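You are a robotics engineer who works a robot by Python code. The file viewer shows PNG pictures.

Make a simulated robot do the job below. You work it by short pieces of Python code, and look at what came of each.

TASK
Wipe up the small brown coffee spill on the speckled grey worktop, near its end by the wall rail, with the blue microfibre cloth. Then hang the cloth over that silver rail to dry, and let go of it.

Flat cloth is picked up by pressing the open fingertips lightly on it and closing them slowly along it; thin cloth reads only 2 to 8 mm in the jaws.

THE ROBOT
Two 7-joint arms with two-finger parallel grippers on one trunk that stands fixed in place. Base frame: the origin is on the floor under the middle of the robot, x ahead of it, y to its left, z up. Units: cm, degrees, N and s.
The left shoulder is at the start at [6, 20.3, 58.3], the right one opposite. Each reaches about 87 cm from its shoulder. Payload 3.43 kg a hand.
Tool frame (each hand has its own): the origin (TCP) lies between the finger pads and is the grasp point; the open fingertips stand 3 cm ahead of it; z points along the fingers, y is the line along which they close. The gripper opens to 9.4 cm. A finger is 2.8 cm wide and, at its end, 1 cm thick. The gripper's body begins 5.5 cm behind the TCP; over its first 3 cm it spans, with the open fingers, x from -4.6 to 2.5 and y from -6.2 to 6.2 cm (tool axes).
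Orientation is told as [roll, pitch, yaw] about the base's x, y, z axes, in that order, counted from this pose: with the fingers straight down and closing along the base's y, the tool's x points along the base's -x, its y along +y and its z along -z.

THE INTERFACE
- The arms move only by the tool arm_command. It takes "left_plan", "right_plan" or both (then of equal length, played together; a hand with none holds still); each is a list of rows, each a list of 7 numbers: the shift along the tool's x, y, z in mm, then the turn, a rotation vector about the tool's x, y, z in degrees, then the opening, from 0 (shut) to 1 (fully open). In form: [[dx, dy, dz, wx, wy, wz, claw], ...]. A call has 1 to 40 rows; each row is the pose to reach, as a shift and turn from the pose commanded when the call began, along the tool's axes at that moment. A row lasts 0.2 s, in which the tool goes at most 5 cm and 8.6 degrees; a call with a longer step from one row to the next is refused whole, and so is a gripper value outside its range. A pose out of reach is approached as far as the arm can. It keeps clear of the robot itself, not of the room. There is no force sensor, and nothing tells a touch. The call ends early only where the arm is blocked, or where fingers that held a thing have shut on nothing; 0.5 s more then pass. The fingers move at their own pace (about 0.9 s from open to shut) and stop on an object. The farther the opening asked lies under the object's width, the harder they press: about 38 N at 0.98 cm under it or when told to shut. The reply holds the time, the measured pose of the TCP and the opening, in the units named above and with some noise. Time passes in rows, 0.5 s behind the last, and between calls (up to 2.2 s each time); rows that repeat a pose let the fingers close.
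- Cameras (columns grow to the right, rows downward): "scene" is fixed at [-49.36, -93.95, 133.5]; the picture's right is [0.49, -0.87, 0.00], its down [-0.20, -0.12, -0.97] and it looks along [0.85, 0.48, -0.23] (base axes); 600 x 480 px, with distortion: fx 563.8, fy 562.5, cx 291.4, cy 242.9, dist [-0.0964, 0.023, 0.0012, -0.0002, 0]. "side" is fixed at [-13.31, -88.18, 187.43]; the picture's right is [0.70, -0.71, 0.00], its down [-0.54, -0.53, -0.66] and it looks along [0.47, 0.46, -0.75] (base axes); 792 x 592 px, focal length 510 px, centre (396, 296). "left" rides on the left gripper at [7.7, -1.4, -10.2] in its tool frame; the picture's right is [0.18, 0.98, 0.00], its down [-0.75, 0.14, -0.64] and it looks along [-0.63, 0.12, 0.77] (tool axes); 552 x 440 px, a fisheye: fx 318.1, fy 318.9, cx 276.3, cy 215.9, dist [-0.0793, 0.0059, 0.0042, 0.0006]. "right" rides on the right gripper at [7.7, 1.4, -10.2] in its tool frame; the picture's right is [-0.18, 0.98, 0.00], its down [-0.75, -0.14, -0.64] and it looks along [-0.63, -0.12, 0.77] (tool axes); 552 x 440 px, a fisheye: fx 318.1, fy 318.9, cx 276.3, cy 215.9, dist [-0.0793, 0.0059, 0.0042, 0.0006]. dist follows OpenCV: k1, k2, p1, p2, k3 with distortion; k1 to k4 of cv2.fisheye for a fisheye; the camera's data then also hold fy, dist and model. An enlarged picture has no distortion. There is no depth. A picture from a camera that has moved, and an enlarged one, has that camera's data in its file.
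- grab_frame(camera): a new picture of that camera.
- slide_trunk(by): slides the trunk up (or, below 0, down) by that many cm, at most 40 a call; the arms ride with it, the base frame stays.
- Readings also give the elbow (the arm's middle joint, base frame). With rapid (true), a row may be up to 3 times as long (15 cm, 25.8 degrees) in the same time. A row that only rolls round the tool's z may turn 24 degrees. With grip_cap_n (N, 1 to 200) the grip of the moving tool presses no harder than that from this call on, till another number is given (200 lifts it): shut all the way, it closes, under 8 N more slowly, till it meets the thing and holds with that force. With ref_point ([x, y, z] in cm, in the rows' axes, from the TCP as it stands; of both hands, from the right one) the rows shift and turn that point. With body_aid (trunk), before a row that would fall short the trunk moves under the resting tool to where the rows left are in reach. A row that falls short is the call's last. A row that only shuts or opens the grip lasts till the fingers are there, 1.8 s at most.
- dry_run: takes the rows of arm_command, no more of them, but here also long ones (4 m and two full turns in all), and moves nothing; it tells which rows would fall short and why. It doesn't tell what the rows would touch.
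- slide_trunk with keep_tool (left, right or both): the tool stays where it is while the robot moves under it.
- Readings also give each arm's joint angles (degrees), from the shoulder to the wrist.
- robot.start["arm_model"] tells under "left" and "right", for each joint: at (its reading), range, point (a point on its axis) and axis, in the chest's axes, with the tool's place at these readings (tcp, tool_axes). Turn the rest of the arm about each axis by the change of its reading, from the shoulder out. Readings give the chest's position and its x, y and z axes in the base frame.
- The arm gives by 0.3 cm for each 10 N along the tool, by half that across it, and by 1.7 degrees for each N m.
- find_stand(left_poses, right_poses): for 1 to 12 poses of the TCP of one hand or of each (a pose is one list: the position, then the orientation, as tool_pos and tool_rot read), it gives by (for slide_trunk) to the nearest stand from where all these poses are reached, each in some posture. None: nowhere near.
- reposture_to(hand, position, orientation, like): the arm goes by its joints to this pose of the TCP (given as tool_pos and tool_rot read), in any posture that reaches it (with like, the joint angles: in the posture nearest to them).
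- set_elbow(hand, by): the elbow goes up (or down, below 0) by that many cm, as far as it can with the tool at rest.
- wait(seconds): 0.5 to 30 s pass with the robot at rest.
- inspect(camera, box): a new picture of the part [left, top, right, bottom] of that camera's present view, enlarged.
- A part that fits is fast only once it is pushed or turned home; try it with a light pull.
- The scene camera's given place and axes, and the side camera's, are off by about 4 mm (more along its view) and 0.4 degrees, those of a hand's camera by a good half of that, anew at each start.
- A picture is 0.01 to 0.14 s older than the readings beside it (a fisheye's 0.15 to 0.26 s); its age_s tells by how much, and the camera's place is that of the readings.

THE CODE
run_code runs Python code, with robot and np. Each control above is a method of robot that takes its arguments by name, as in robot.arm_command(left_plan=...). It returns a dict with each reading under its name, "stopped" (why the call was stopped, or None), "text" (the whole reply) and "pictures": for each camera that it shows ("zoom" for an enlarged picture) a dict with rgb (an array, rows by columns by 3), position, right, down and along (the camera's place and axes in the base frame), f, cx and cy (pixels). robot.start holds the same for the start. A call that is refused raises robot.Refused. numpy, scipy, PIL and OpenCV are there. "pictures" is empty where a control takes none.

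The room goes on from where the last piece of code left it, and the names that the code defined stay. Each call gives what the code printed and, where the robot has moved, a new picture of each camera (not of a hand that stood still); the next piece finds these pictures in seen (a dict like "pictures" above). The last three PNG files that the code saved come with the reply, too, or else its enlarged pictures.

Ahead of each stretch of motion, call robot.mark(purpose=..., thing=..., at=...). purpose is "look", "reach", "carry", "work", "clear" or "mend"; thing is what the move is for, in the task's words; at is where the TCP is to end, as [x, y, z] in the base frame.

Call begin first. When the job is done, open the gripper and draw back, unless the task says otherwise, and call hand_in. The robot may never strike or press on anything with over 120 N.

Request:
begin()

```text
The code runs in /workdir/runs/start0.
clock: 0.0
left_tool_pos: [42.48, 20.26, 85.73]
left_tool_rot: [0.0, 0.1, 0.0]
left_gripper_width: 9.39
left_joint angles: [-22.0, 11.4, 3.2, 62.8, -20.5, 113.2, 18.2]
left_elbow: [15.8, 27.54, 90.64]
right_tool_pos: [42.44, -20.24, 85.77]
right_tool_rot: [0.0, 0.0, -0.1]
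right_gripper_width: 9.4
right_joint angles: [-46.5, 12.6, -29.8, 62.6, -14.0, 111.7, 12.4]
right_elbow: [14.47, -25.58, 91.34]
trunk travel left (down, up): [-13.8, 11.2]
chest position: [0.09, 0.04, 58.18]
chest axes: [[1.0, 0.0, -0.002], [0.0, 1.0, 0.0], [0.002, 0.0, 1.0]]
at 0 s; pictures: scene, right, left, side
```

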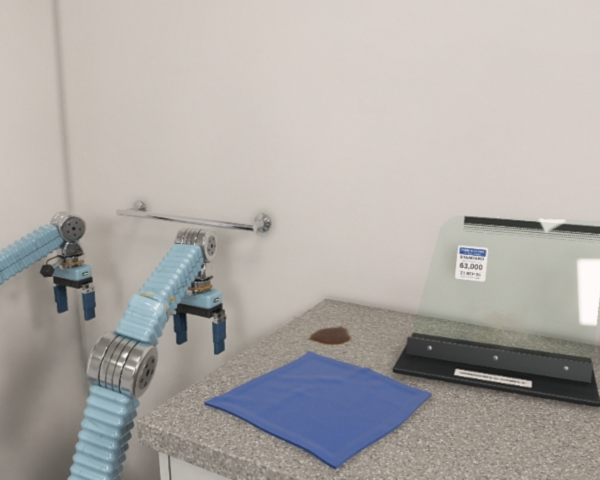

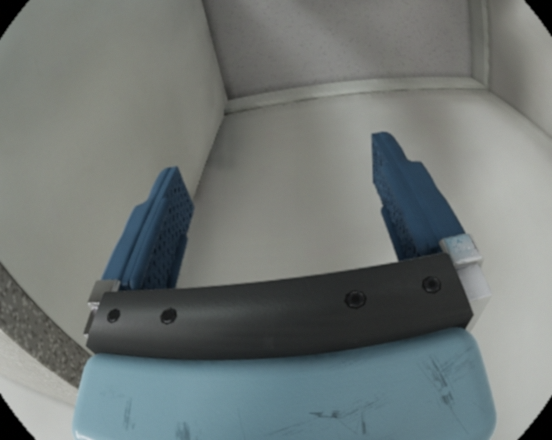

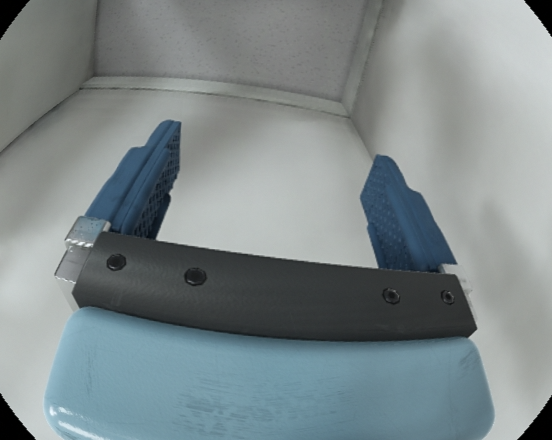

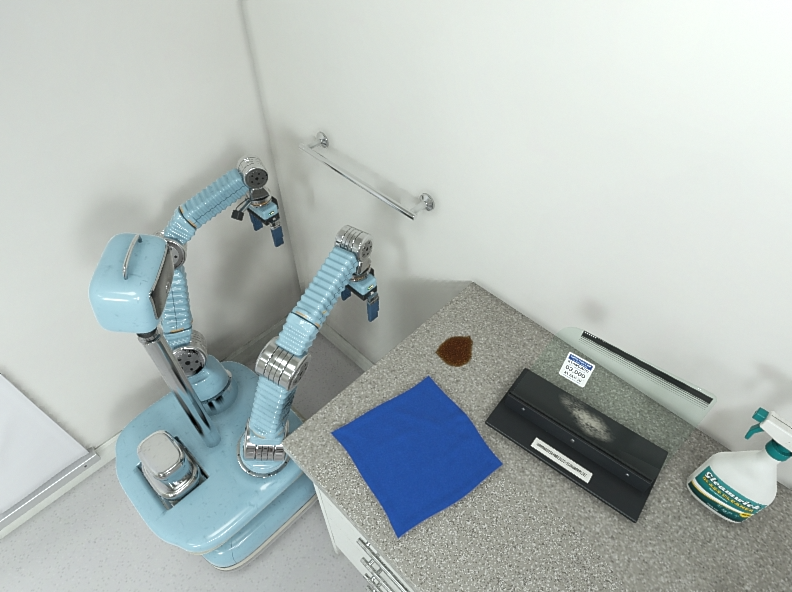

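```python
import json
s=robot.start
print(s.keys())
for k,p in s['pictures'].items():
    print(k,{a:(b if a!='rgb' else b.shape) for a,b in p.items()})
print(s['arm_model'])
print(s['text'])
r=robot.inspect(camera='side',box=[260,260,560,560])
print({a:(b if a!='rgb' else b.shape) for a,b in r['pictures']['zoom'].items()})
z1=r['pictures']['zoom']
r=robot.inspect(camera='side',box=[280,100,460,240]); z2=r['pictures']['zoom']
r=robot.inspect(camera='scene',box=[100,160,300,280]); z3=r['pictures']['zoom']
```

```text
dict_keys(['stopped', 'text', 'clock', 'left_tool_pos', 'left_tool_rot', 'left_gripper_width', 'left_joint angles', 'left_elbow', 'right_tool_pos', 'right_tool_rot', 'right_gripper_width', 'right_joint angles', 'right_elbow', 'trunk travel left (down, up)', 'chest position', 'chest axes', 'pictures', 'arm_model'])
scene {'position': array([-49.36, -93.95, 133.5 ]), 'right': array([ 0.4915, -0.8709,  0.    ]), 'down': array([-0.2043, -0.1153, -0.9721]), 'along': array([ 0.8466,  0.4778, -0.2346]), 'f': 563.8, 'cx': 291.4, 'cy': 242.9, 'fy': 562.5, 'dist': array([-0.0964,  0.023 ,  0.0012, -0.0002,  0.    ]), 'model': 'radial', 'age_s': 0.077, 'rgb': (480, 600, 3)}
right {'position': array([ 34.75, -18.75,  95.9 ]), 'right': array([1.854e-01, 9.826e-01, 5.000e-04]), 'down': array([ 0.7539, -0.1425,  0.6414]), 'along': array([ 0.6303, -0.1185, -0.7672]), 'f': 318.1, 'cx': 276.3, 'cy': 215.9, 'fy': 318.9, 'dist': array([-0.0793,  0.0059,  0.0042,  0.0006]), 'model': 'fisheye', 'age_s': 0.168, 'rgb': (440, 552, 3)}
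left {'position': array([34.86, 18.81, 95.76]), 'right': array([-1.845e-01,  9.828e-01,  5.000e-04]), 'down': array([0.7532, 0.1411, 0.6425]), 'along': array([ 0.6314,  0.1189, -0.7663]), 'f': 318.1, 'cx': 276.3, 'cy': 215.9, 'fy': 318.9, 'dist': array([-0.0793,  0.0059,  0.0042,  0.0006]), 'model': 'fisheye', 'age_s': 0.151, 'rgb': (440, 552, 3)}
side {'position': array([-13.31, -88.18, 187.43]), 'right': array([ 0.6993, -0.7148,  0.    ]), 'down': array([-0.5385, -0.5269, -0.6576]), 'along': array([ 0.47  ,  0.4598, -0.7534]), 'f': 509.6, 'cx': 396.0, 'cy': 296.0, 'age_s': 0.084, 'rgb': (592, 792, 3)}
{'left': {'at': [-21.99, 11.38, 3.18, 62.82, -20.45, 113.22, 18.23], 'range': [[-129.0, 129.0], [-84.0, 118.0], [-147.0, 147.0], [2.0, 147.0], [-164.0, 164.0], [-115.0, 115.0], [-172.0, 172.0]], 'point': [[5.92, 14.73, -15.09], [5.89, 20.28, 0.12], [7.75, 23.03, 9.87], [15.34, 27.75, 32.46], [23.29, 26.47, 39.63], [42.06, 20.28, 48.17], [42.08, 20.28, 41.17]], 'axis': [[-0.0018, 0.3429, 0.9394], [0.3751, 0.871, -0.3172], [-0.1811, -0.2667, -0.9466], [0.425, 0.8468, -0.3199], [-0.8717, 0.2876, -0.3969], [0.3129, 0.9498, 0.0009], [-0.003, 0.0, 1.0]], 'slides': [False, False, False, False, False, False, False], 'tcp': [42.12, 20.28, 27.67], 'tool_axes': [[-1.0, 0.0, -0.003], [0.0, 1.0, 0.0], [0.003, 0.0, -1.0]]}, 'right': {'at': [-46.54, 12.64, -29.78, 62.61, -13.96, 111.71, 12.43], 'range': [[-129.0, 129.0], [-84.0, 118.0], [-147.0, 147.0], [2.0, 147.0], [-164.0, 164.0], [-115.0, 115.0], [-172.0, 172.0]], 'point': [[5.92, -14.73, -15.09], [5.89, -20.28, 0.12], [7.42, -22.19, 10.12], [14.43, -25.47, 33.15], [22.51, -24.59, 40.23], [42.02, -20.27, 48.27], [42.05, -20.27, 41.27]], 'axis': [[0.0018, 0.3429, -0.9394], [-0.7263, 0.6461, 0.2345], [0.1486, -0.1855, 0.9714], [-0.297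, 0.9285, 0.2227], [0.9059, 0.2002, 0.3733], [-0.2154, 0.9765, -0.0011], [0.0038, -0.0002, -1.0]], 'slides': [False, False, False, False, False, False, False], 'tcp': [42.1, -20.28, 27.77], 'tool_axes': [[-1.0, -0.0002, -0.0038], [-0.0002, 1.0, -0.0002], [0.0038, -0.0002, -1.0]]}}
clock: 0.0
left_tool_pos: [42.48, 20.26, 85.73]
left_tool_rot: [0.0, 0.1, 0.0]
left_gripper_width: 9.39
left_joint angles: [-22.0, 11.4, 3.2, 62.8, -20.5, 113.2, 18.2]
left_elbow: [15.8, 27.54, 90.64]
right_tool_pos: [42.44, -20.24, 85.77]
right_tool_rot: [0.0, 0.0, -0.1]
right_gripper_width: 9.4
right_joint angles: [-46.5, 12.6, -29.8, 62.6, -14.0, 111.7, 12.4]
right_elbow: [14.47, -25.58, 91.34]
trunk travel left (down, up): [-13.8, 11.2]
chest position: [0.09, 0.04, 58.18]
chest axes: [[1.0, 0.0, -0.002], [0.0, 1.0, 0.0], [0.002, 0.0, 1.0]]
{'position': array([-13.31, -88.18, 187.43]), 'right': array([ 0.6993, -0.7148,  0.    ]), 'down': array([-0.5385, -0.5269, -0.6576]), 'along': array([ 0.47  ,  0.4598, -0.7534]), 'f': 1005.6, 'cx': 368.4, 'cy': 71.0, 'age_s': 0.084, 'rgb': (592, 792, 3)}
at 0 s; pictures: 002_zoom.png, 003_zoom.png, 004_zoom.png
```

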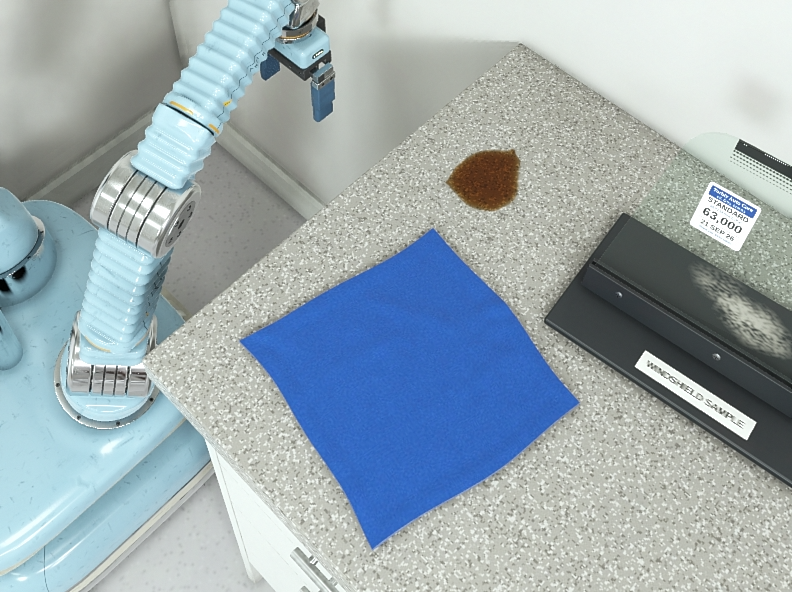

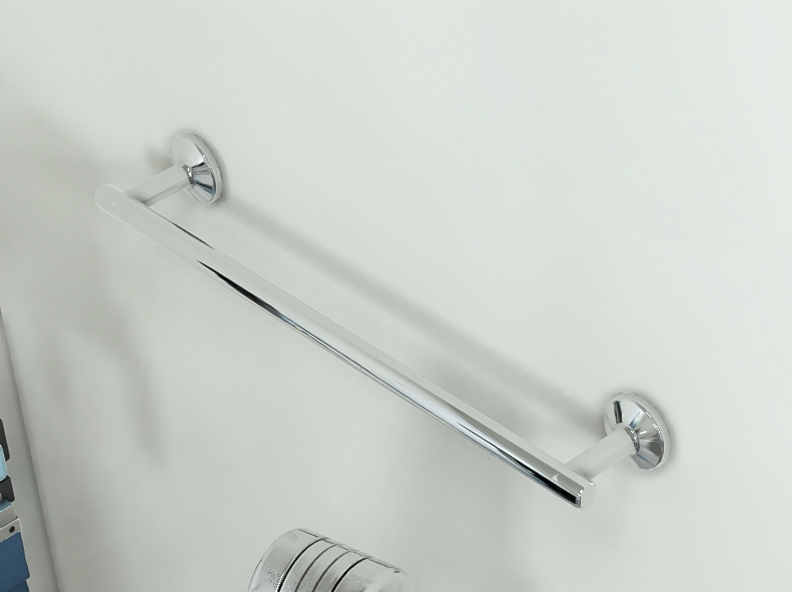

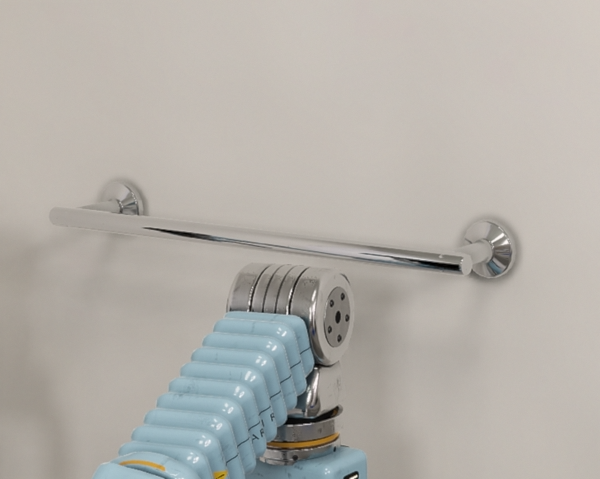

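```python
import cv2
from PIL import Image
def ray(p,u,v):
    f=p['f']; fy=p.get('fy',f)
    if 'dist' in p and p.get('dist') is not None:
        K=np.array([[f,0,p['cx']],[0,fy,p['cy']],[0,0,1.]])
        pt=np.array([[[u,v]]],float)
        if p.get('model')=='fisheye':
            x,y=cv2.fisheye.undistortPoints(pt,K,np.array(p['dist'],float))[0,0]
        else:
            x,y=cv2.undistortPoints(pt,K,np.array(p['dist'],float))[0,0]
    else:
        x=(u-p['cx'])/f; y=(v-p['cy'])/fy
    d=np.array(p['along'])+x*np.array(p['right'])+y*np.array(p['down'])
    return np.array(p['position'],float),d/np.linalg.norm(d)
def tri(*obs):
    A=np.zeros((3,3));b=np.zeros(3);rs=[ray(*o) for o in obs]
    for o,d in rs:
        M=np.eye(3)-np.outer(d,d);A+=M;b+=M@o
    X=np.linalg.solve(A,b)
    return X.round(2),[round(float(np.linalg.norm(np.cross(X-o,d))),2) for o,d in rs]
def onplane(p,u,v,z,ax=2):
    o,d=ray(p,u,v); return (o+d*(z-o[ax])/d[ax]).round(2)
def proj(p,X):
    X=np.atleast_2d(np.array(X,float))-np.array(p['position'])
    c=np.stack([X@p['right'],X@p['down'],X@p['along']],1)
    f=p['f']; fy=p.get('fy',f)
    K=np.array([[f,0,p['cx']],[0,fy,p['cy']],[0,0,1.]])
    if 'dist' in p and p.get('dist') is not None:
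        if p.get('model')=='fisheye':
            return cv2.fisheye.projectPoints(c[None],np.zeros(3),np.zeros(3),K,np.array(p['dist'],float))[0].reshape(-1,2)
        return cv2.projectPoints(c,np.zeros(3),np.zeros(3),K,np.array(p['dist'],float))[0].reshape(-1,2)
    return np.stack([c[:,0]/c[:,2]*f+p['cx'],c[:,1]/c[:,2]*fy+p['cy']],1)
def zoom(cam,box):
    return robot.inspect(camera=cam,box=box)['pictures']['zoom']
z4=zoom('scene',[120,280,370,480])
z5=zoom('scene',[280,280,480,440])
z6=zoom('side',[400,270,540,400])
```

```text
at 0 s; pictures: 005_zoom.png, 006_zoom.png, 007_zoom.png
```

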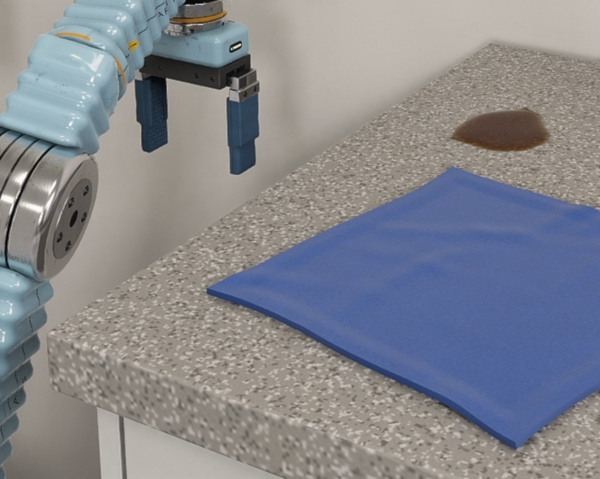

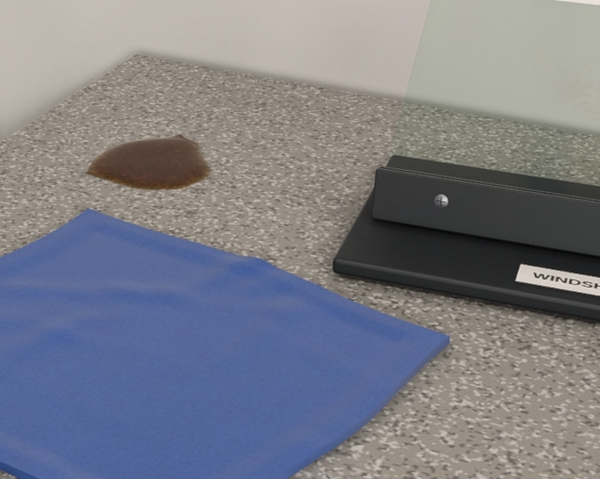

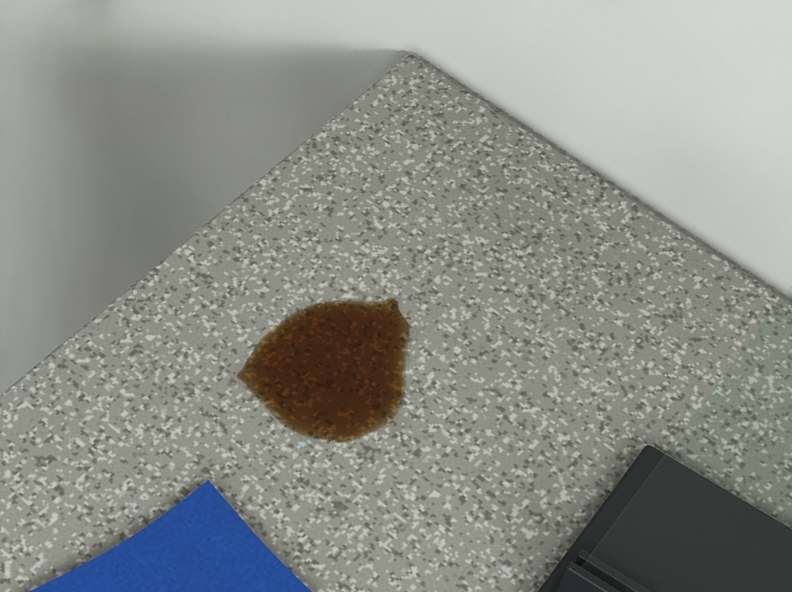

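```python
print('cloth A(far left)',tri((z1,433,229),(z4,452,167),(z5,88,209),(z6,209,481)))
print('cloth B(near left)',tri((z1,240,341),(z4,207,290)))
print('cloth C(near right)',tri((z1,372,547),(z4,517,443)))
print('cloth D(far right)',tri((z1,579,402),(z5,450,338)))
print('top far corner',tri((z6,411,54),(z5,137,53)))
print('top near corner',tri((z1,145,361),(z4,48,330)))
print('spill tip far',tri((z6,393,298),(z5,181,135)))
print('spill tip near',tri((z6,238,375),(z5,87,172)))
print('stand near left corner',tri((z1,545,319),(z5,334,260)))
print('rail left end',tri((z2,104,197),(z3,54,216)))
print('rail right end',tri((z2,586,495),(z3,466,264)))
print('mount left',tri((z2,198,168),(z3,123,201)))
print('mount right',tri((z2,638,431),(z3,490,248)))
print('finger R -y tip',tri((z1,323,118),(z4,242,171)))
```

```text
cloth A(far left) (array([ 35.66, -50.1 ,  89.82]), [0.35, 0.36, 0.34, 0.36])
cloth B(near left) (array([ 11.38, -44.8 ,  89.64]), [0.32, 0.32])
cloth C(near right) (array([  6.6 , -68.99,  89.81]), [0.14, 0.14])
cloth D(far right) (array([ 30.89, -74.24,  89.75]), [0.18, 0.18])
top far corner (array([ 65.57, -38.94,  89.2 ]), [0.34, 0.34])
top near corner (array([  2.98, -39.27,  89.49]), [0.49, 0.49])
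spill tip far (array([ 51.24, -49.32,  89.18]), [0.25, 0.25])
spill tip near (array([ 41.72, -46.79,  89.37]), [0.29, 0.29])
stand near left corner (array([ 35.37, -66.26,  90.41]), [0.27, 0.27])
rail left end (array([ 59.14,  21.62, 105.57]), [0.55, 0.55])
rail right end (array([ 59.13, -23.32, 105.85]), [0.39, 0.39])
mount left (array([ 65.23,  18.9 , 106.27]), [0.58, 0.58])
mount right (array([ 65.67, -21.46, 105.79]), [0.41, 0.41])
finger R -y tip (array([ 42.75, -24.14,  80.74]), [0.45, 0.45])
at 0 s; pictures: none, as the robot has not moved
```

```python
c1=zoom('side',[320,250,410,330])
c2=zoom('scene',[155,275,245,365])
c3=zoom('side',[225,185,305,255])
c4=zoom('scene',[35,250,115,330])
im=np.zeros((592+480,792*2,3),np.uint8)
im[:592,:792]=c1['rgb'];im[:592,792:]=c3['rgb'];im[592:,:600]=c2['rgb'];im[592:,792:792+600]=c4['rgb']
for n,c in zip(['c1','c2','c3','c4'],[c1,c2,c3,c4]): print(c['rgb'].shape,c['f'])
Image.fromarray(c1['rgb']).save('a1.png');Image.fromarray(c2['rgb']).save('a2.png');Image.fromarray(c3['rgb']).save('a3.png')
```

```text
Traceback (most recent call last):
  File "code4", line 7, in <module>
    im[:592,:792]=c1['rgb'];im[:592,792:]=c3['rgb'];im[592:,:600]=c2['rgb'];im[592:,792:792+600]=c4['rgb']
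                                                    ~~^^^^^^^^^^^
ValueError: could not broadcast input array from shape (479,600,3) into shape (480,600,3)
at 0 s; pictures: 009_zoom.png, 010_zoom.png, 011_zoom.png
```

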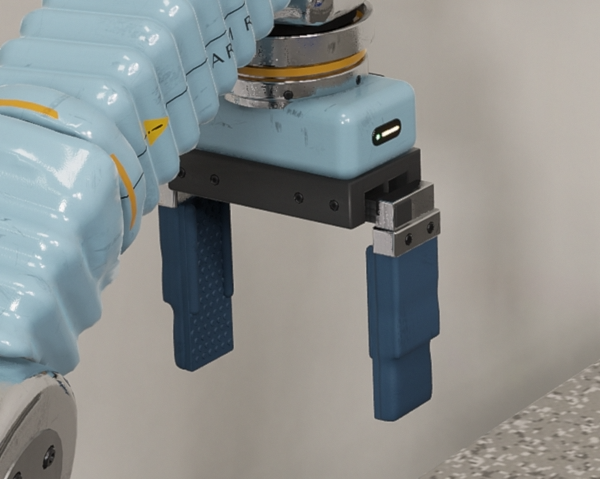

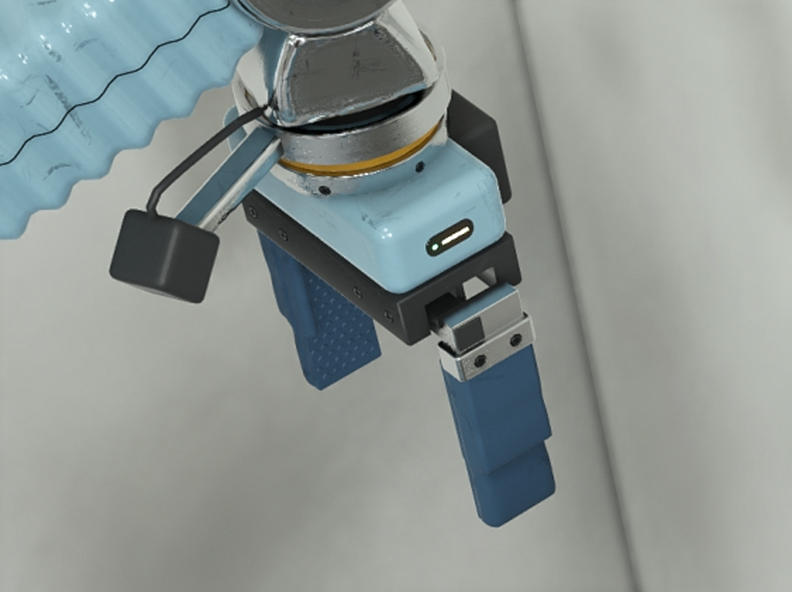

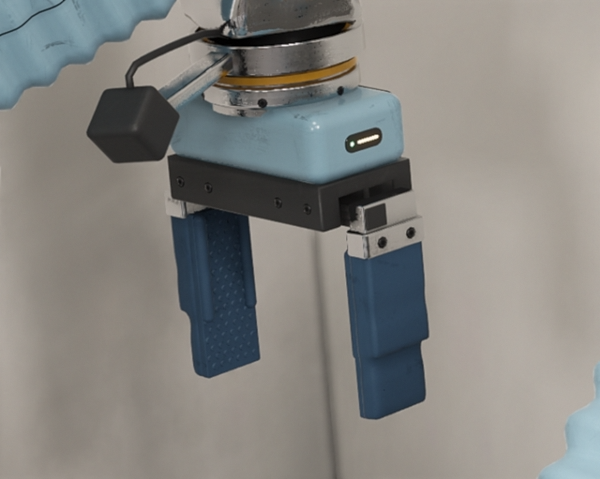

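```python
Image.fromarray(c4['rgb']).save('a4.png')
```

```text
at 0 s; pictures: a4.png
```

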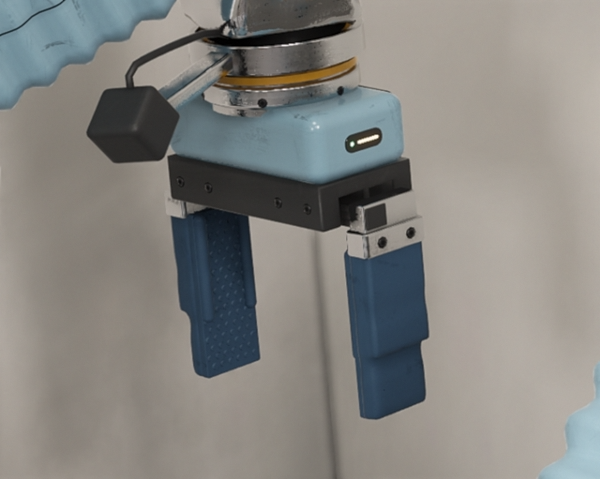

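```python
from scipy.spatial.transform import Rotation as Rot
R0=np.diag([-1.,1,-1])
def Rm(rpy): return Rot.from_euler('xyz',rpy,degrees=True).as_matrix()@R0
def fingerpts(pos,rpy,w):
    R=Rm(rpy);pts=[]
    for sg in(-1,1):
        for x in(-1.4,1.4):
            for y in(0,1):
                pts.append(np.array(pos)+R@np.array([x,sg*(w/2+y),3]))
    return np.array(pts)
def overlay(p,pts,name,col=(255,0,0)):
    im=p['rgb'].copy()
    for i,(u,v) in enumerate(proj(p,pts)):
        cv2.circle(im,(int(round(u)),int(round(v))),2,col,-1)
    Image.fromarray(im).save(name)
fr=fingerpts(s['right_tool_pos'],s['right_tool_rot'],9.4); fl=fingerpts(s['left_tool_pos'],s['left_tool_rot'],9.4)
overlay(c1,fr,'a1.png');overlay(c2,fr,'a2.png');overlay(c3,fl,'a3.png')
print(fr.round(2));print(proj(c1,fr).round());print(proj(c2,fr).round());print(fl.round(2));print(proj(c3,fl).round());print(proj(c4,fl).round())
```

```text
[[ 43.83 -24.94  82.77]
 [ 43.83 -25.94  82.77]
 [ 41.03 -24.94  82.77]
 [ 41.03 -25.94  82.77]
 [ 43.85 -15.54  82.77]
 [ 43.85 -14.54  82.77]
 [ 41.05 -15.54  82.77]
 [ 41.05 -14.54  82.77]]
[[479. 473.]
 [498. 488.]
 [422. 517.]
 [441. 532.]
 [301. 334.]
 [283. 320.]
 [245. 375.]
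 [227. 361.]]
[[441. 364.]
 [461. 369.]
 [401. 389.]
 [421. 394.]
 [265. 321.]
 [247. 316.]
 [222. 343.]
 [204. 339.]]
[[43.87 15.56 82.73]
 [43.87 14.56 82.73]
 [41.07 15.56 82.73]
 [41.07 14.56 82.73]
 [43.87 24.96 82.73]
 [43.87 25.96 82.73]
 [41.07 24.96 82.73]
 [41.07 25.96 82.73]]
[[544. 472.]
 [562. 486.]
 [481. 511.]
 [498. 525.]
 [387. 350.]
 [371. 337.]
 [324. 386.]
 [308. 374.]]
[[445. 365.]
 [462. 369.]
 [394. 385.]
 [410. 390.]
 [297. 329.]
 [282. 325.]
 [245. 348.]
 [230. 344.]]
at 0 s; pictures: a1.png, a2.png, a3.png
```

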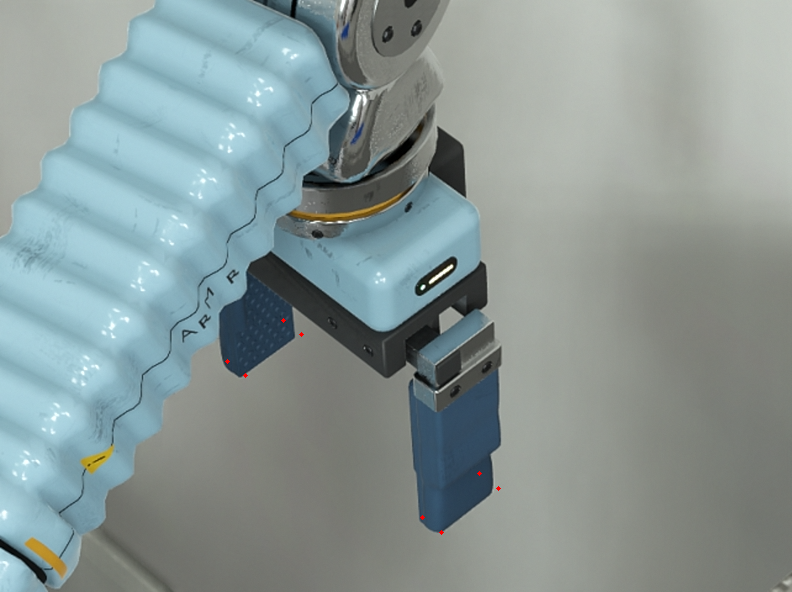

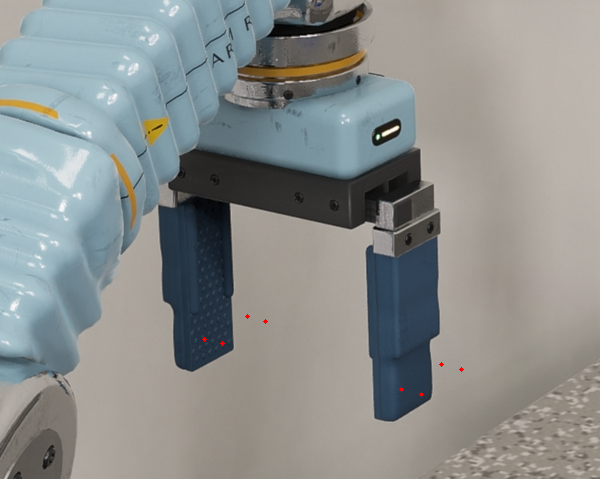

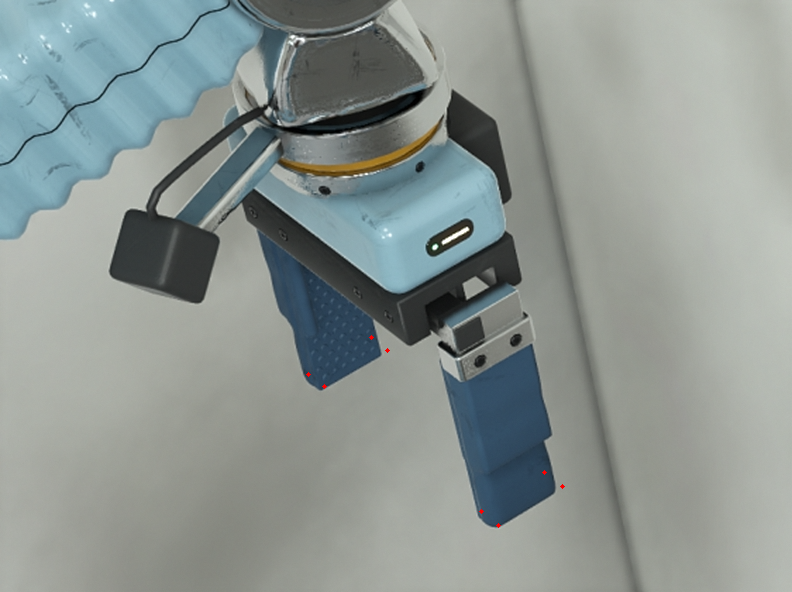

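```python
from scipy.optimize import least_squares
def camname(p): return 'side' if p['position'][2]>180 else 'scene'
def corr(p,x):
    q=dict(p);R=Rot.from_rotvec(np.radians(x[3:6])).as_matrix()
    q['position']=np.array(p['position'])+x[:3]
    for k in('right','down','along'): q[k]=R@np.array(p[k])
    return q
known=[(c1,(295,338),fr[4]),(c1,(239,378),fr[6]),(c1,(493,492),fr[1]),(c1,(437,534),fr[3]),
       (c2,(234,350),fr[4]),(c2,(191,372),fr[6]),(c2,(432,398),fr[1]),(c2,(391,423),fr[3]),
       (c3,(382,355),fl[4]),(c3,(320,391),fl[6]),(c3,(557,491),fl[1]),(c3,(494,530),fl[3]),
       (c4,(260,359),fl[4]),(c4,(208,378),fl[6]),(c4,(426,400),fl[1]),(c4,(374,420),fl[3])]
shared={'A':[(z1,433,229),(z4,452,167),(z5,88,209),(z6,209,481)],'B':[(z1,240,341),(z4,207,290)],'C':[(z1,372,547),(z4,517,443)],'D':[(z1,579,402),(z5,450,338)],
'farcorner':[(z6,411,54),(z5,137,53)],'nearcorner':[(z1,145,361),(z4,48,330)],'sp1':[(z6,393,298),(z5,181,135)],'sp2':[(z6,238,375),(z5,87,172)],
'stand':[(z1,545,319),(z5,334,260)],'railL':[(z2,104,197),(z3,54,216)],'railR':[(z2,586,495),(z3,466,264)],'mL':[(z2,198,168),(z3,123,201)],'mR':[(z2,638,431),(z3,490,248)]}
names=list(shared)
X0=np.array([tri(*shared[n])[0] for n in names])
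def res(x):
    cs={'side':x[:6],'scene':x[6:12]};X=x[12:].reshape(-1,3);r=[]
    for p,uv,P in known:
        r+=list((proj(corr(p,cs[camname(p)]),P)[0]-uv)/p['f']/0.0006)
    for n,P in zip(names,X):
        for p,u,v in shared[n]:
            r+=list((proj(corr(p,cs[camname(p)]),P)[0]-(u,v))/(1.5 if n not in('nearcorner','railL','mL','mR') else 3))
    for c in cs.values(): r+=list(c[:3]/0.45)+list(c[3:]/0.4)
    I=names.index
    zs=X[[I('farcorner'),I('sp1'),I('sp2'),I('nearcorner')],2]; r+=list((zs-zs.mean())/0.1)
    zs=X[:4,2]; r+=list((zs-zs.mean())/0.1)
    return np.array(r)
sol=least_squares(res,np.r_[np.zeros(12),X0.ravel()])
CS={'side':sol.x[:6],'scene':sol.x[6:12]}
print(CS,sol.cost)
for n,P in zip(names,sol.x[12:].reshape(-1,3)): print(n,P.round(2))
def C(p): return corr(p,CS[camname(p)])
```

```text
{'side': array([-0.23112177, -0.20428623,  0.34040197, -0.01957048, -0.09393962,
       -0.0631085 ]), 'scene': array([ 0.62668073, -0.05695596,  0.15041398,  0.10806591, -0.37397007,
       -0.34763359])} 6.823821265099139
A [ 35.21 -51.09  91.38]
B [ 11.12 -45.94  91.31]
C [  6.39 -69.69  91.33]
D [ 30.33 -74.9   91.31]
farcorner [ 64.55 -40.29  91.04]
nearcorner [  2.94 -40.33  91.03]
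sp1 [ 50.37 -50.45  91.  ]
sp2 [ 41.1  -47.89  91.04]
stand [ 34.81 -67.02  91.96]
railL [ 58.13  18.93 107.35]
railR [ 58.22 -24.91 107.41]
mL [ 64.1   16.22 108.06]
mR [ 64.63 -23.13 107.4 ]
at 0 s; pictures: none, as the robot has not moved
```

```python
def topdown(p,x0,x1,y0,y1,z,ppc=10,name='td.png',grid=5):
    # image: up = +x, left = +y
    xs=np.arange(x1,x0,-1/ppc);ys=np.arange(y1,y0,-1/ppc)
    XX,YY=np.meshgrid(xs,ys,indexing='ij')
    uv=proj(p,np.stack([XX.ravel(),YY.ravel(),np.full(XX.size,z)],1)).reshape(*XX.shape,2).astype(np.float32)
    im=cv2.remap(p['rgb'],uv[...,0],uv[...,1],cv2.INTER_LINEAR)
    raw=im.copy()
    if grid:
        for x in np.arange(np.ceil(x0/grid)*grid,x1,grid):
            r=int((x1-x)*ppc);cv2.line(im,(0,r),(im.shape[1],r),(255,255,0),1);cv2.putText(im,str(int(x)),(2,r-2),0,0.4,(255,0,0),1)
        for y in np.arange(np.ceil(y0/grid)*grid,y1,grid):
            c=int((y1-y)*ppc);cv2.line(im,(c,0),(c,im.shape[0]),(255,255,0),1);cv2.putText(im,str(int(y)),(c+2,12),0,0.4,(255,0,0),1)
    if name: Image.fromarray(im).save(name)
    return raw,XX,YY
raw,XX,YY=topdown(C(z1),0,70,-95,-30,91.0)
raw,XX,YY=topdown(C(z6),36,60,-62,-40,91.0,ppc=25,name='td2.png')
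m=(raw[...,0].astype(int)-raw[...,2]>35)
print(XX[m].min(),XX[m].max(),YY[m].min(),YY[m].max(),XX[m].mean(),YY[m].mean(),m.sum()/625)
print('stand',onplane(C(z1),545,319,92),onplane(C(z1),624,213,92))
sp=s['pictures']
print('glass top-left',tri((C(sp['side']),584,329),(C(sp['scene']),465,216)))
print(robot.find_stand(right_poses=[[20.8,-60.4,94,0,0,0],[46,-51,94,0,0,0],[55,-51,94,0,0,0],[58,-5,125,0,0,0]]))
```

```text
40.520000000000415 50.320000000000206 -54.99999999999968 -47.239999999999846 44.85175356011519 -50.94395002516482 54.0432
stand [ 34.79 -67.08  92.  ] [ 51.41 -65.41  92.  ]
glass top-left (array([ 49.  , -73.96, 116.21]), [0.07, 0.07])
{'stopped': None, 'text': 'by: None', 'by': None, 'pictures': {}}
at 0 s; pictures: scene, side, td.png, td2.png
```

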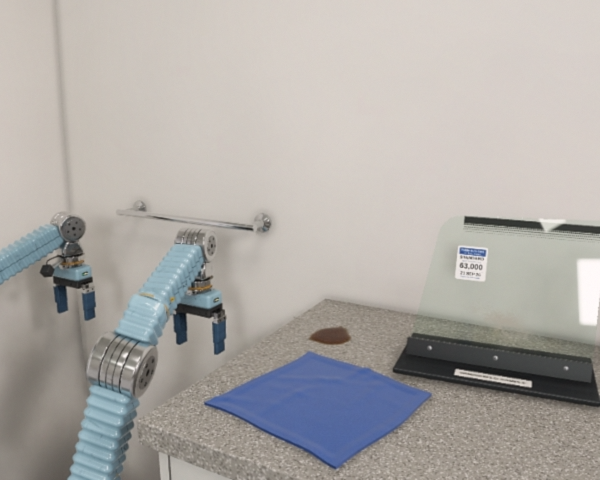

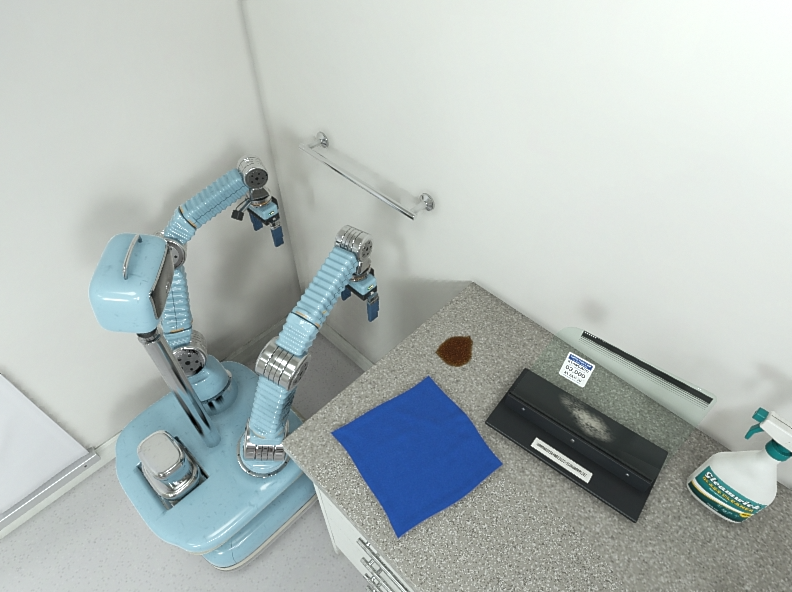

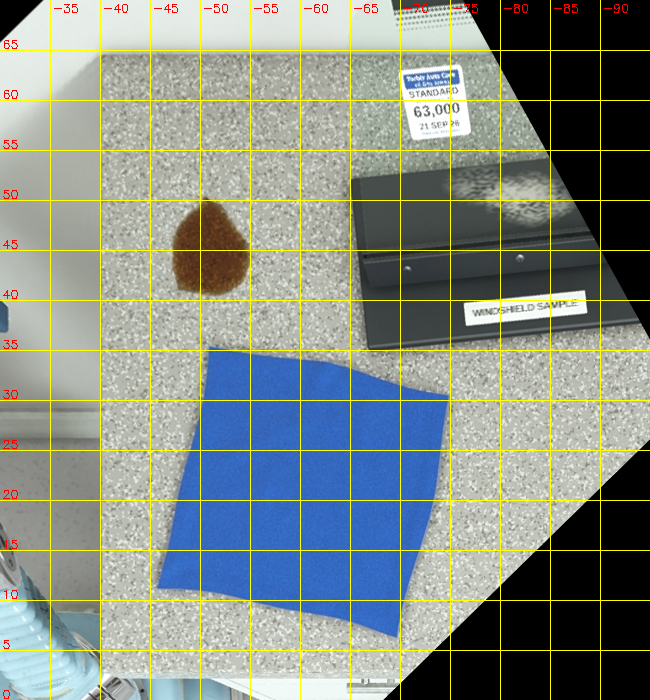

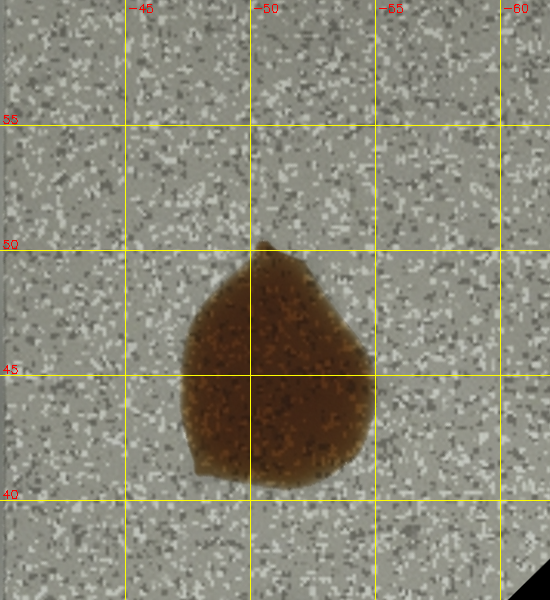

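```python
AM=s['arm_model']
def fk(q,hand='right',chest=np.array([0.09,0.04,58.18])):
    m=AM[hand];R=np.eye(3);t=np.zeros(3);pts=[]
    for i in range(7):
        a=np.array(m['axis'][i]);p=np.array(m['point'][i])
        pts.append(R@p+t)
        Ri=Rot.from_rotvec(a/np.linalg.norm(a)*np.radians(q[i]-m['at'][i])).as_matrix()
        t=R@(p-Ri@p)+t;R=R@Ri
    T=np.array(m['tool_axes']).T
    Rc=np.array(s['chest axes']).T
    return Rc@(R@np.array(m['tcp'])+t)+chest,Rc@R@T,np.array(pts)@Rc.T+chest
print(fk(s['right_joint angles'])[:2])
def ik(pos,R,q0=None,hand='right',cz=69.2):
    m=AM[hand];lo,hi=np.array(m['range']).T
    q0=np.array(m['at'] if q0 is None else q0,float);ch=np.array([0.09,0.04,cz])
    def r(q):
        p,Rq,_=fk(q,hand,ch)
        return np.r_[p-pos,np.degrees(Rot.from_matrix(Rq@R.T).as_rotvec())*0.5,(q-q0)*0.002]
    so=least_squares(r,np.clip(q0,lo+1.1,hi-1.1),bounds=(lo+1,hi-1))
    return so.x,np.linalg.norm(so.fun[:6]),fk(so.x,hand,ch)[2]
def Rl(lean,yaw,roll=0):  # fingers lean forward by 'lean' from straight down, heading yaw; roll about the tool's z
    return Rm([0,-lean,yaw])@Rot.from_euler('z',roll,degrees=True).as_matrix()
print(Rl(25,0)[:,2])
for nm,tip,yaws,leans in[('pinch',[30,-62.3,91.3],[-11.5],[0,5,10,15,20]),('sp0',[40,-51,91.3],[-11.5,-35],[5,10,15,20]),('sp1',[52,-56,91.3],[-11.5,-35],[15,20,25,30]),('rail',[61.5,-8,133],[0,12],[100,110,120]),('rail',[61.5,-8,136],[0],[110,120,130])]:
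    for yaw in yaws:
        for l in leans:
            R=Rl(l,yaw);q,e,pts=ik(np.array(tip)-3*R[:,2],R)
            print(nm,tip,yaw,l,'err',round(e,2),q.round(),'elbow',pts[3].round())
```

```text
(array([ 42.24888277, -20.30759456,  85.87588275]), array([[-1.00000605e+00,  7.34042298e-04,  2.41850754e-03],
       [ 7.34101737e-04,  9.99999728e-01, -2.92876488e-04],
       [-2.41876200e-03, -2.90340469e-04, -1.00000627e+00]]))
[ 0.42261826  0.         -0.90630779]
pinch [30, -62.3, 91.3] -11.5 0 err 1.14 [ 24.  16. -39.  34.   0. 114. -49.] elbow [ 16. -38.  97.]
pinch [30, -62.3, 91.3] -11.5 5 err 0.0 [ 26.  16. -40.  32.   6. 114. -49.] elbow [ 16. -38.  97.]
pinch [30, -62.3, 91.3] -11.5 10 err 0.0 [ 18.  11. -47.  41.   7. 107. -49.] elbow [ 14. -37.  99.]
pinch [30, -62.3, 91.3] -11.5 15 err 0.0 [  8.   7. -54.  49.   7. 100. -49.] elbow [ 12. -35. 100.]
pinch [30, -62.3, 91.3] -11.5 20 err 0.0 [ -6.   1. -63.  55.   5.  94. -47.] elbow [  9. -35. 100.]
sp0 [40, -51, 91.3] -11.5 5 err 0.0 [ -7.  12. -43.  48.  -6. 107. -26.] elbow [ 16. -33. 100.]
sp0 [40, -51, 91.3] -11.5 10 err 0.0 [-15.   7. -47.  55.  -8. 100. -24.] elbow [ 13. -33. 101.]
sp0 [40, -51, 91.3] -11.5 15 err 0.0 [-24.   2. -50.  61. -12.  94. -20.] elbow [ 10. -33. 101.]
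sp0 [40, -51, 91.3] -11.5 20 err 0.0 [-32.  -5. -51.  67. -19.  88. -15.] elbow [  7. -35. 101.]
sp0 [40, -51, 91.3] -35 5 err 0.0 [-11.  12. -46.  49.  -8. 106.  -2.] elbow [ 16. -32. 100.]
sp0 [40, -51, 91.3] -35 10 err 0.0 [-20.   7. -48.  57. -14.  99.   2.] elbow [ 13. -32. 101.]
sp0 [40, -51, 91.3] -35 15 err 0.0 [-28.   1. -48.  64. -21.  93.   7.] elbow [ 10. -33. 101.]
sp0 [40, -51, 91.3] -35 20 err 0.0 [-32.  -6. -44.  71. -29.  88.  13.] elbow [  7. -34. 101.]
sp1 [52, -56, 91.3] -11.5 15 err 2.39 [ 19.  33. -26.  13.   6. 108. -25.] elbow [ 26. -37.  92.]
sp1 [52, -56, 91.3] -11.5 20 err 0.96 [ 20.  32. -22.  13.   6. 105. -25.] elbow [ 25. -38.  92.]
sp1 [52, -56, 91.3] -11.5 25 err 0.0 [ 15.  25. -28.  28.   8.  95. -27.] elbow [ 22. -36.  95.]
sp1 [52, -56, 91.3] -11.5 30 err 0.0 [  6.  18. -36.  43.   9.  83. -28.] elbow [ 19. -34.  98.]
sp1 [52, -56, 91.3] -35 15 err 1.95 [ 15.  34. -29.  13.   1. 107.  -3.] elbow [ 27. -36.  92.]
sp1 [52, -56, 91.3] -35 20 err 0.37 [ 15.  33. -27.  13.  -1. 104.  -3.] elbow [ 26. -36.  92.]
sp1 [52, -56, 91.3] -35 25 err 0.0 [  2.  23. -38.  37.  -2.  88.  -2.] elbow [ 22. -33.  97.]
sp1 [52, -56, 91.3] -35 30 err 0.0 [ -7.  17. -43.  50.  -6.  76.  -0.] elbow [ 19. -32.  99.]
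rail [61.5, -8, 133] 0 100 err 2.22 [-50.  37. -39.  13. -23.  44.  16.] elbow [ 22. -14.  99.]
rail [61.5, -8, 133] 0 110 err 0.0 [-54.  34. -43.  24. -33.  29.  27.] elbow [ 21. -15. 100.]
rail [61.5, -8, 133] 0 120 err 0.0 [-70.  40. -85.  44. -11.   5.  33.] elbow [ 17. -11. 101.]
rail [61.5, -8, 133] 12 100 err 1.83 [-44.  33. -27.  13. -10.  42.   2.] elbow [ 23. -16.  99.]
rail [61.5, -8, 133] 12 110 err 0.0 [-48.  27. -28.  30. -20.  23.   9.] elbow [ 20. -18. 101.]
rail [61.5, -8, 133] 12 120 err 0.0 [-61.  26. -52.  47. -14.   1.  14.] elbow [ 17. -18. 102.]
rail [61.5, -8, 136] 0 110 err 2.01 [-49.  38. -41.  13. -24.  33.  20.] elbow [ 23. -14.  99.]
rail [61.5, -8, 136] 0 120 err 0.01 [-48.  39. -46.  15. -30.  22.  31.] elbow [ 24. -14.  98.]
rail [61.5, -8, 136] 0 130 err 0.01 [ -44.   30.  -14.   37. -126.   20.   99.] elbow [ 21. -17. 100.]
at 0 s; pictures: none, as the robot has not moved
```

```python
z7=zoom('side',[385,180,455,235]); z8=zoom('scene',[225,200,285,248]); z9=zoom('side',[400,370,540,480])
```

```text
at 0 s; pictures: 014_zoom.png, 015_zoom.png, 016_zoom.png
```

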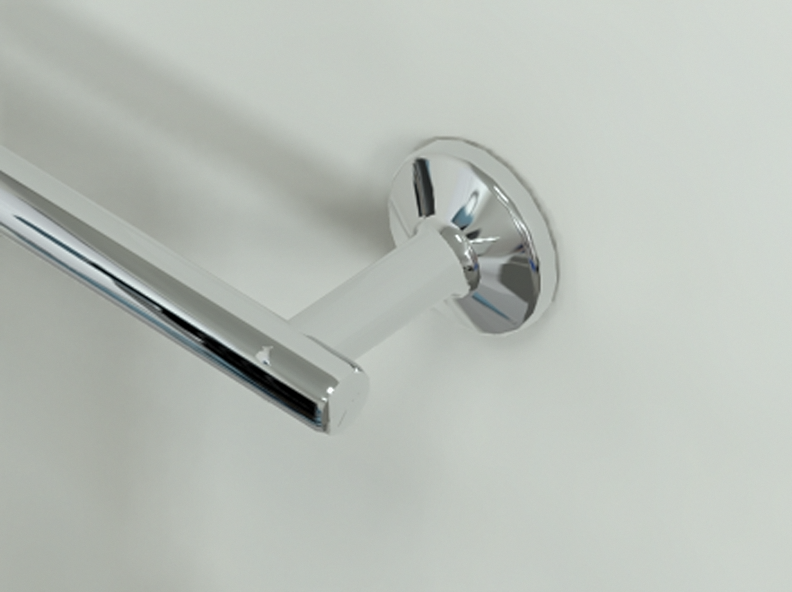

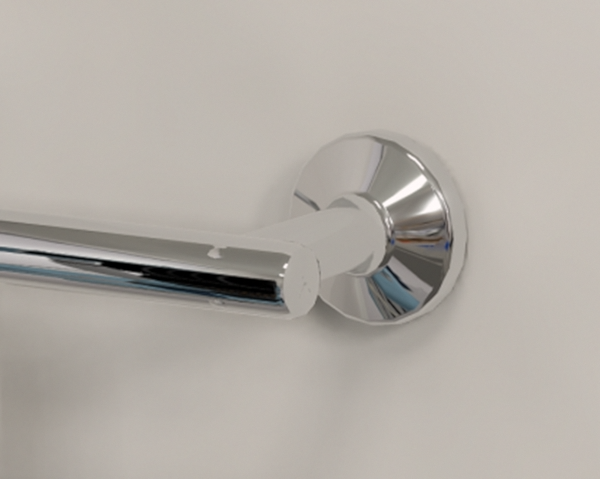

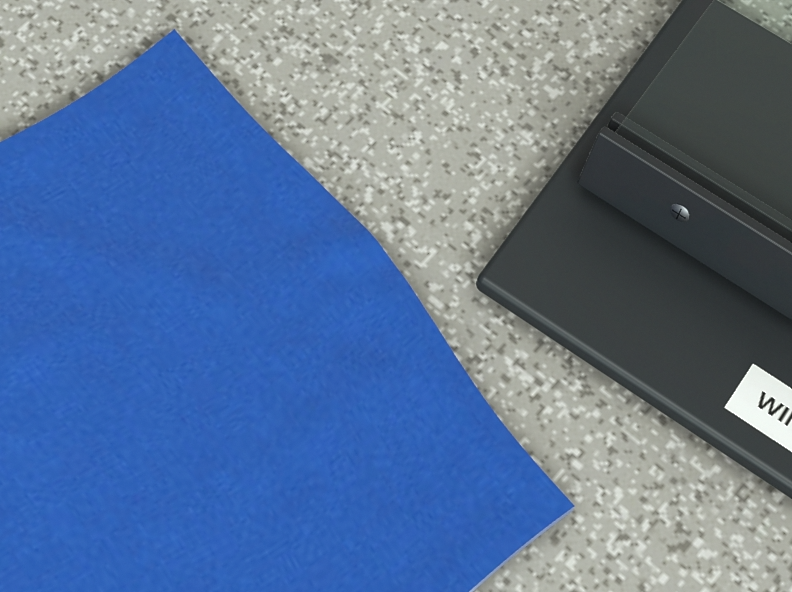

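```python
print('rail end',tri((C(z7),349,401),(C(z8),302,283)))
print('wall',tri((C(z7),481,233),(C(z8),386,225)))
o=np.array(z8['position']);print('dia',66/z8['f']*np.dot(np.array([58.2,-24.9,107.4])-o,z8['along']))
print('ridge',tri((C(z9),372,233),(C(z5),255,257)))
from scipy.spatial.transform import Slerp
cmd={'p':np.array(s['right_tool_pos']),'R':Rm(s['right_tool_rot']),'g':1.0}
last=s
def show(r):
    global last
    last=r
    print('t',r['clock'],'stopped',r['stopped'],'pos',r['right_tool_pos'],'rot',r['right_tool_rot'],'w',r['right_gripper_width'],'q',r['right_joint angles'],'elbow',r['right_elbow'],'trunk',r.get('trunk travel left (down, up)'))
    R=Rm(r['right_tool_rot']);print('  tip',(np.array(r['right_tool_pos'])+3*R[:,2]).round(2),'cmd tip',(cmd['p']+3*cmd['R'][:,2]).round(2),'rot err',np.degrees(Rot.from_matrix(R@cmd['R'].T).as_rotvec()).round(2))
def rows_of(poses):
    # poses: (tip position, R, opening)
    rows=[]
    for tip,R,g in poses:
        p=np.array(tip)-3*R[:,2]
        rows.append([float(v) for v in np.r_[cmd['R'].T@(p-cmd['p'])*10,np.degrees(Rot.from_matrix(cmd['R'].T@R).as_rotvec()),g]])
    return rows
def cur(): return (cmd['p']+3*cmd['R'][:,2],cmd['R'],cmd['g'])
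def go(poses,**kw):
    r=robot.arm_command(right_plan=rows_of(poses),**kw)
    tip,R,g=poses[-1];cmd.update(p=np.array(tip)-3*R[:,2],R=R,g=g)
    show(r)
    if r['stopped']: print(r['text'])
    return r
def dry(poses): print(robot.dry_run(right_plan=rows_of(poses))['text'])
from scipy.interpolate import PchipInterpolator
def path(way,n,start=None,ease=True):
    way=[start or cur()]+list(way)
    P=np.array([w[0] for w in way],float);Rs=Rot.from_matrix([w[1] for w in way]);G=[w[2] for w in way]
    d=[max(np.linalg.norm(P[i+1]-P[i]),np.degrees((Rs[i].inv()*Rs[i+1]).magnitude())*0.55,1e-3) for i in range(len(P)-1)]
    t=np.r_[0,np.cumsum(d)];t/=t[-1]
    u=np.arange(1,n+1)/n
    if ease:
        k=np.arange(n)+0.5;v=np.minimum(1,np.minimum(k,n-k)/2.0);u=np.cumsum(v)/v.sum()
    u=np.clip(u,0,1)
    f=PchipInterpolator(t,P);sl=Slerp(t,Rs)
    return [(f(a),sl(a).as_matrix(),float(np.interp(a,t,G))) for a in u]
def steps(poses):
    ps=[cur()]+poses
    print('max step',max(np.linalg.norm((b[0]-3*b[1][:,2])-(a[0]-3*a[1][:,2])) for a,b in zip(ps,ps[1:])).round(2),max(np.degrees(Rot.from_matrix(a[1].T@b[1]).magnitude()) for a,b in zip(ps,ps[1:])).round(2),len(poses))
print(robot.find_stand(right_poses=[[29,-62,94,0,-20,-11.5],[40,-50,94,0,-22,-20],[50,-54,94,0,-25,-20],[58.7,-10,132,0,-115,0]]))
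```

```text
rail end (array([ 58.39, -24.94, 107.28]), [0.04, 0.04])
wall (array([ 64.85, -23.17, 107.38]), [0.0, 0.0])
dia 1.5340188612137773
ridge (array([ 33.55, -62.79,  91.67]), [0.07, 0.07])
{'stopped': None, 'text': 'by: None', 'by': None, 'pictures': {}}
at 0 s; pictures: scene, side
```

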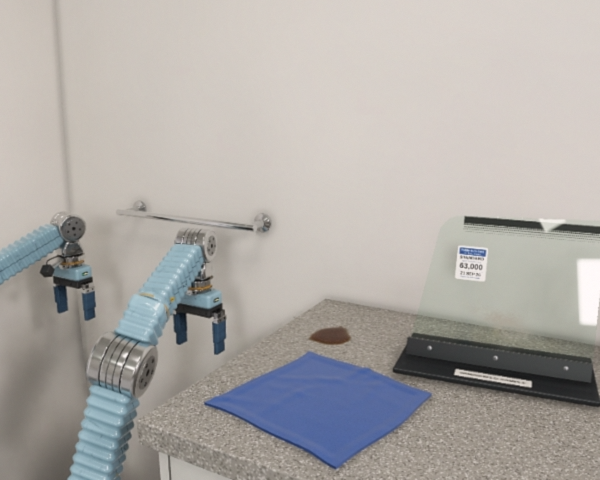

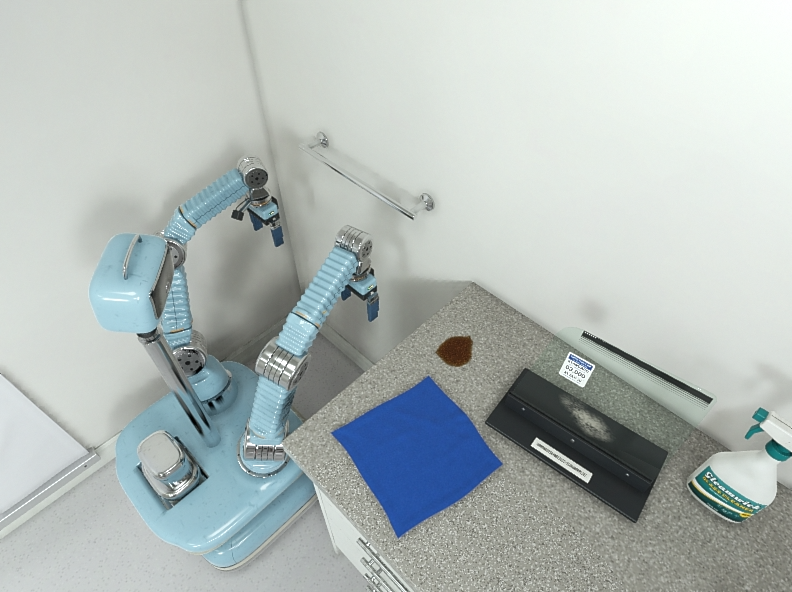

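```python
for P in [[29,-62,94,0,-20,-11.5],[29,-62,94,0,-12,-11.5],[40,-50,94,0,-22,-20],[50,-54,94,0,-25,-20],[58.7,-10,132,0,-115,0],[58.7,-10,130,0,-115,0],[58.7,-10,128,0,-115,0],[58.7,-10,131,0,-125,0],[58.7,-10,124,0,-110,0],[58.7,-10,120,0,-100,0]]:
    print(P,robot.find_stand(right_poses=[P])['text'])
```

```text
[29, -62, 94, 0, -20, -11.5] by: 10.0
[29, -62, 94, 0, -12, -11.5] by: None
[40, -50, 94, 0, -22, -20] by: 10.0
[50, -54, 94, 0, -25, -20] by: None
[58.7, -10, 132, 0, -115, 0] by: None
[58.7, -10, 130, 0, -115, 0] by: None
[58.7, -10, 128, 0, -115, 0] by: 10.0
[58.7, -10, 131, 0, -125, 0] by: None
[58.7, -10, 124, 0, -110, 0] by: 10.0
[58.7, -10, 120, 0, -100, 0] by: 10.0
at 0 s; pictures: scene, side
```

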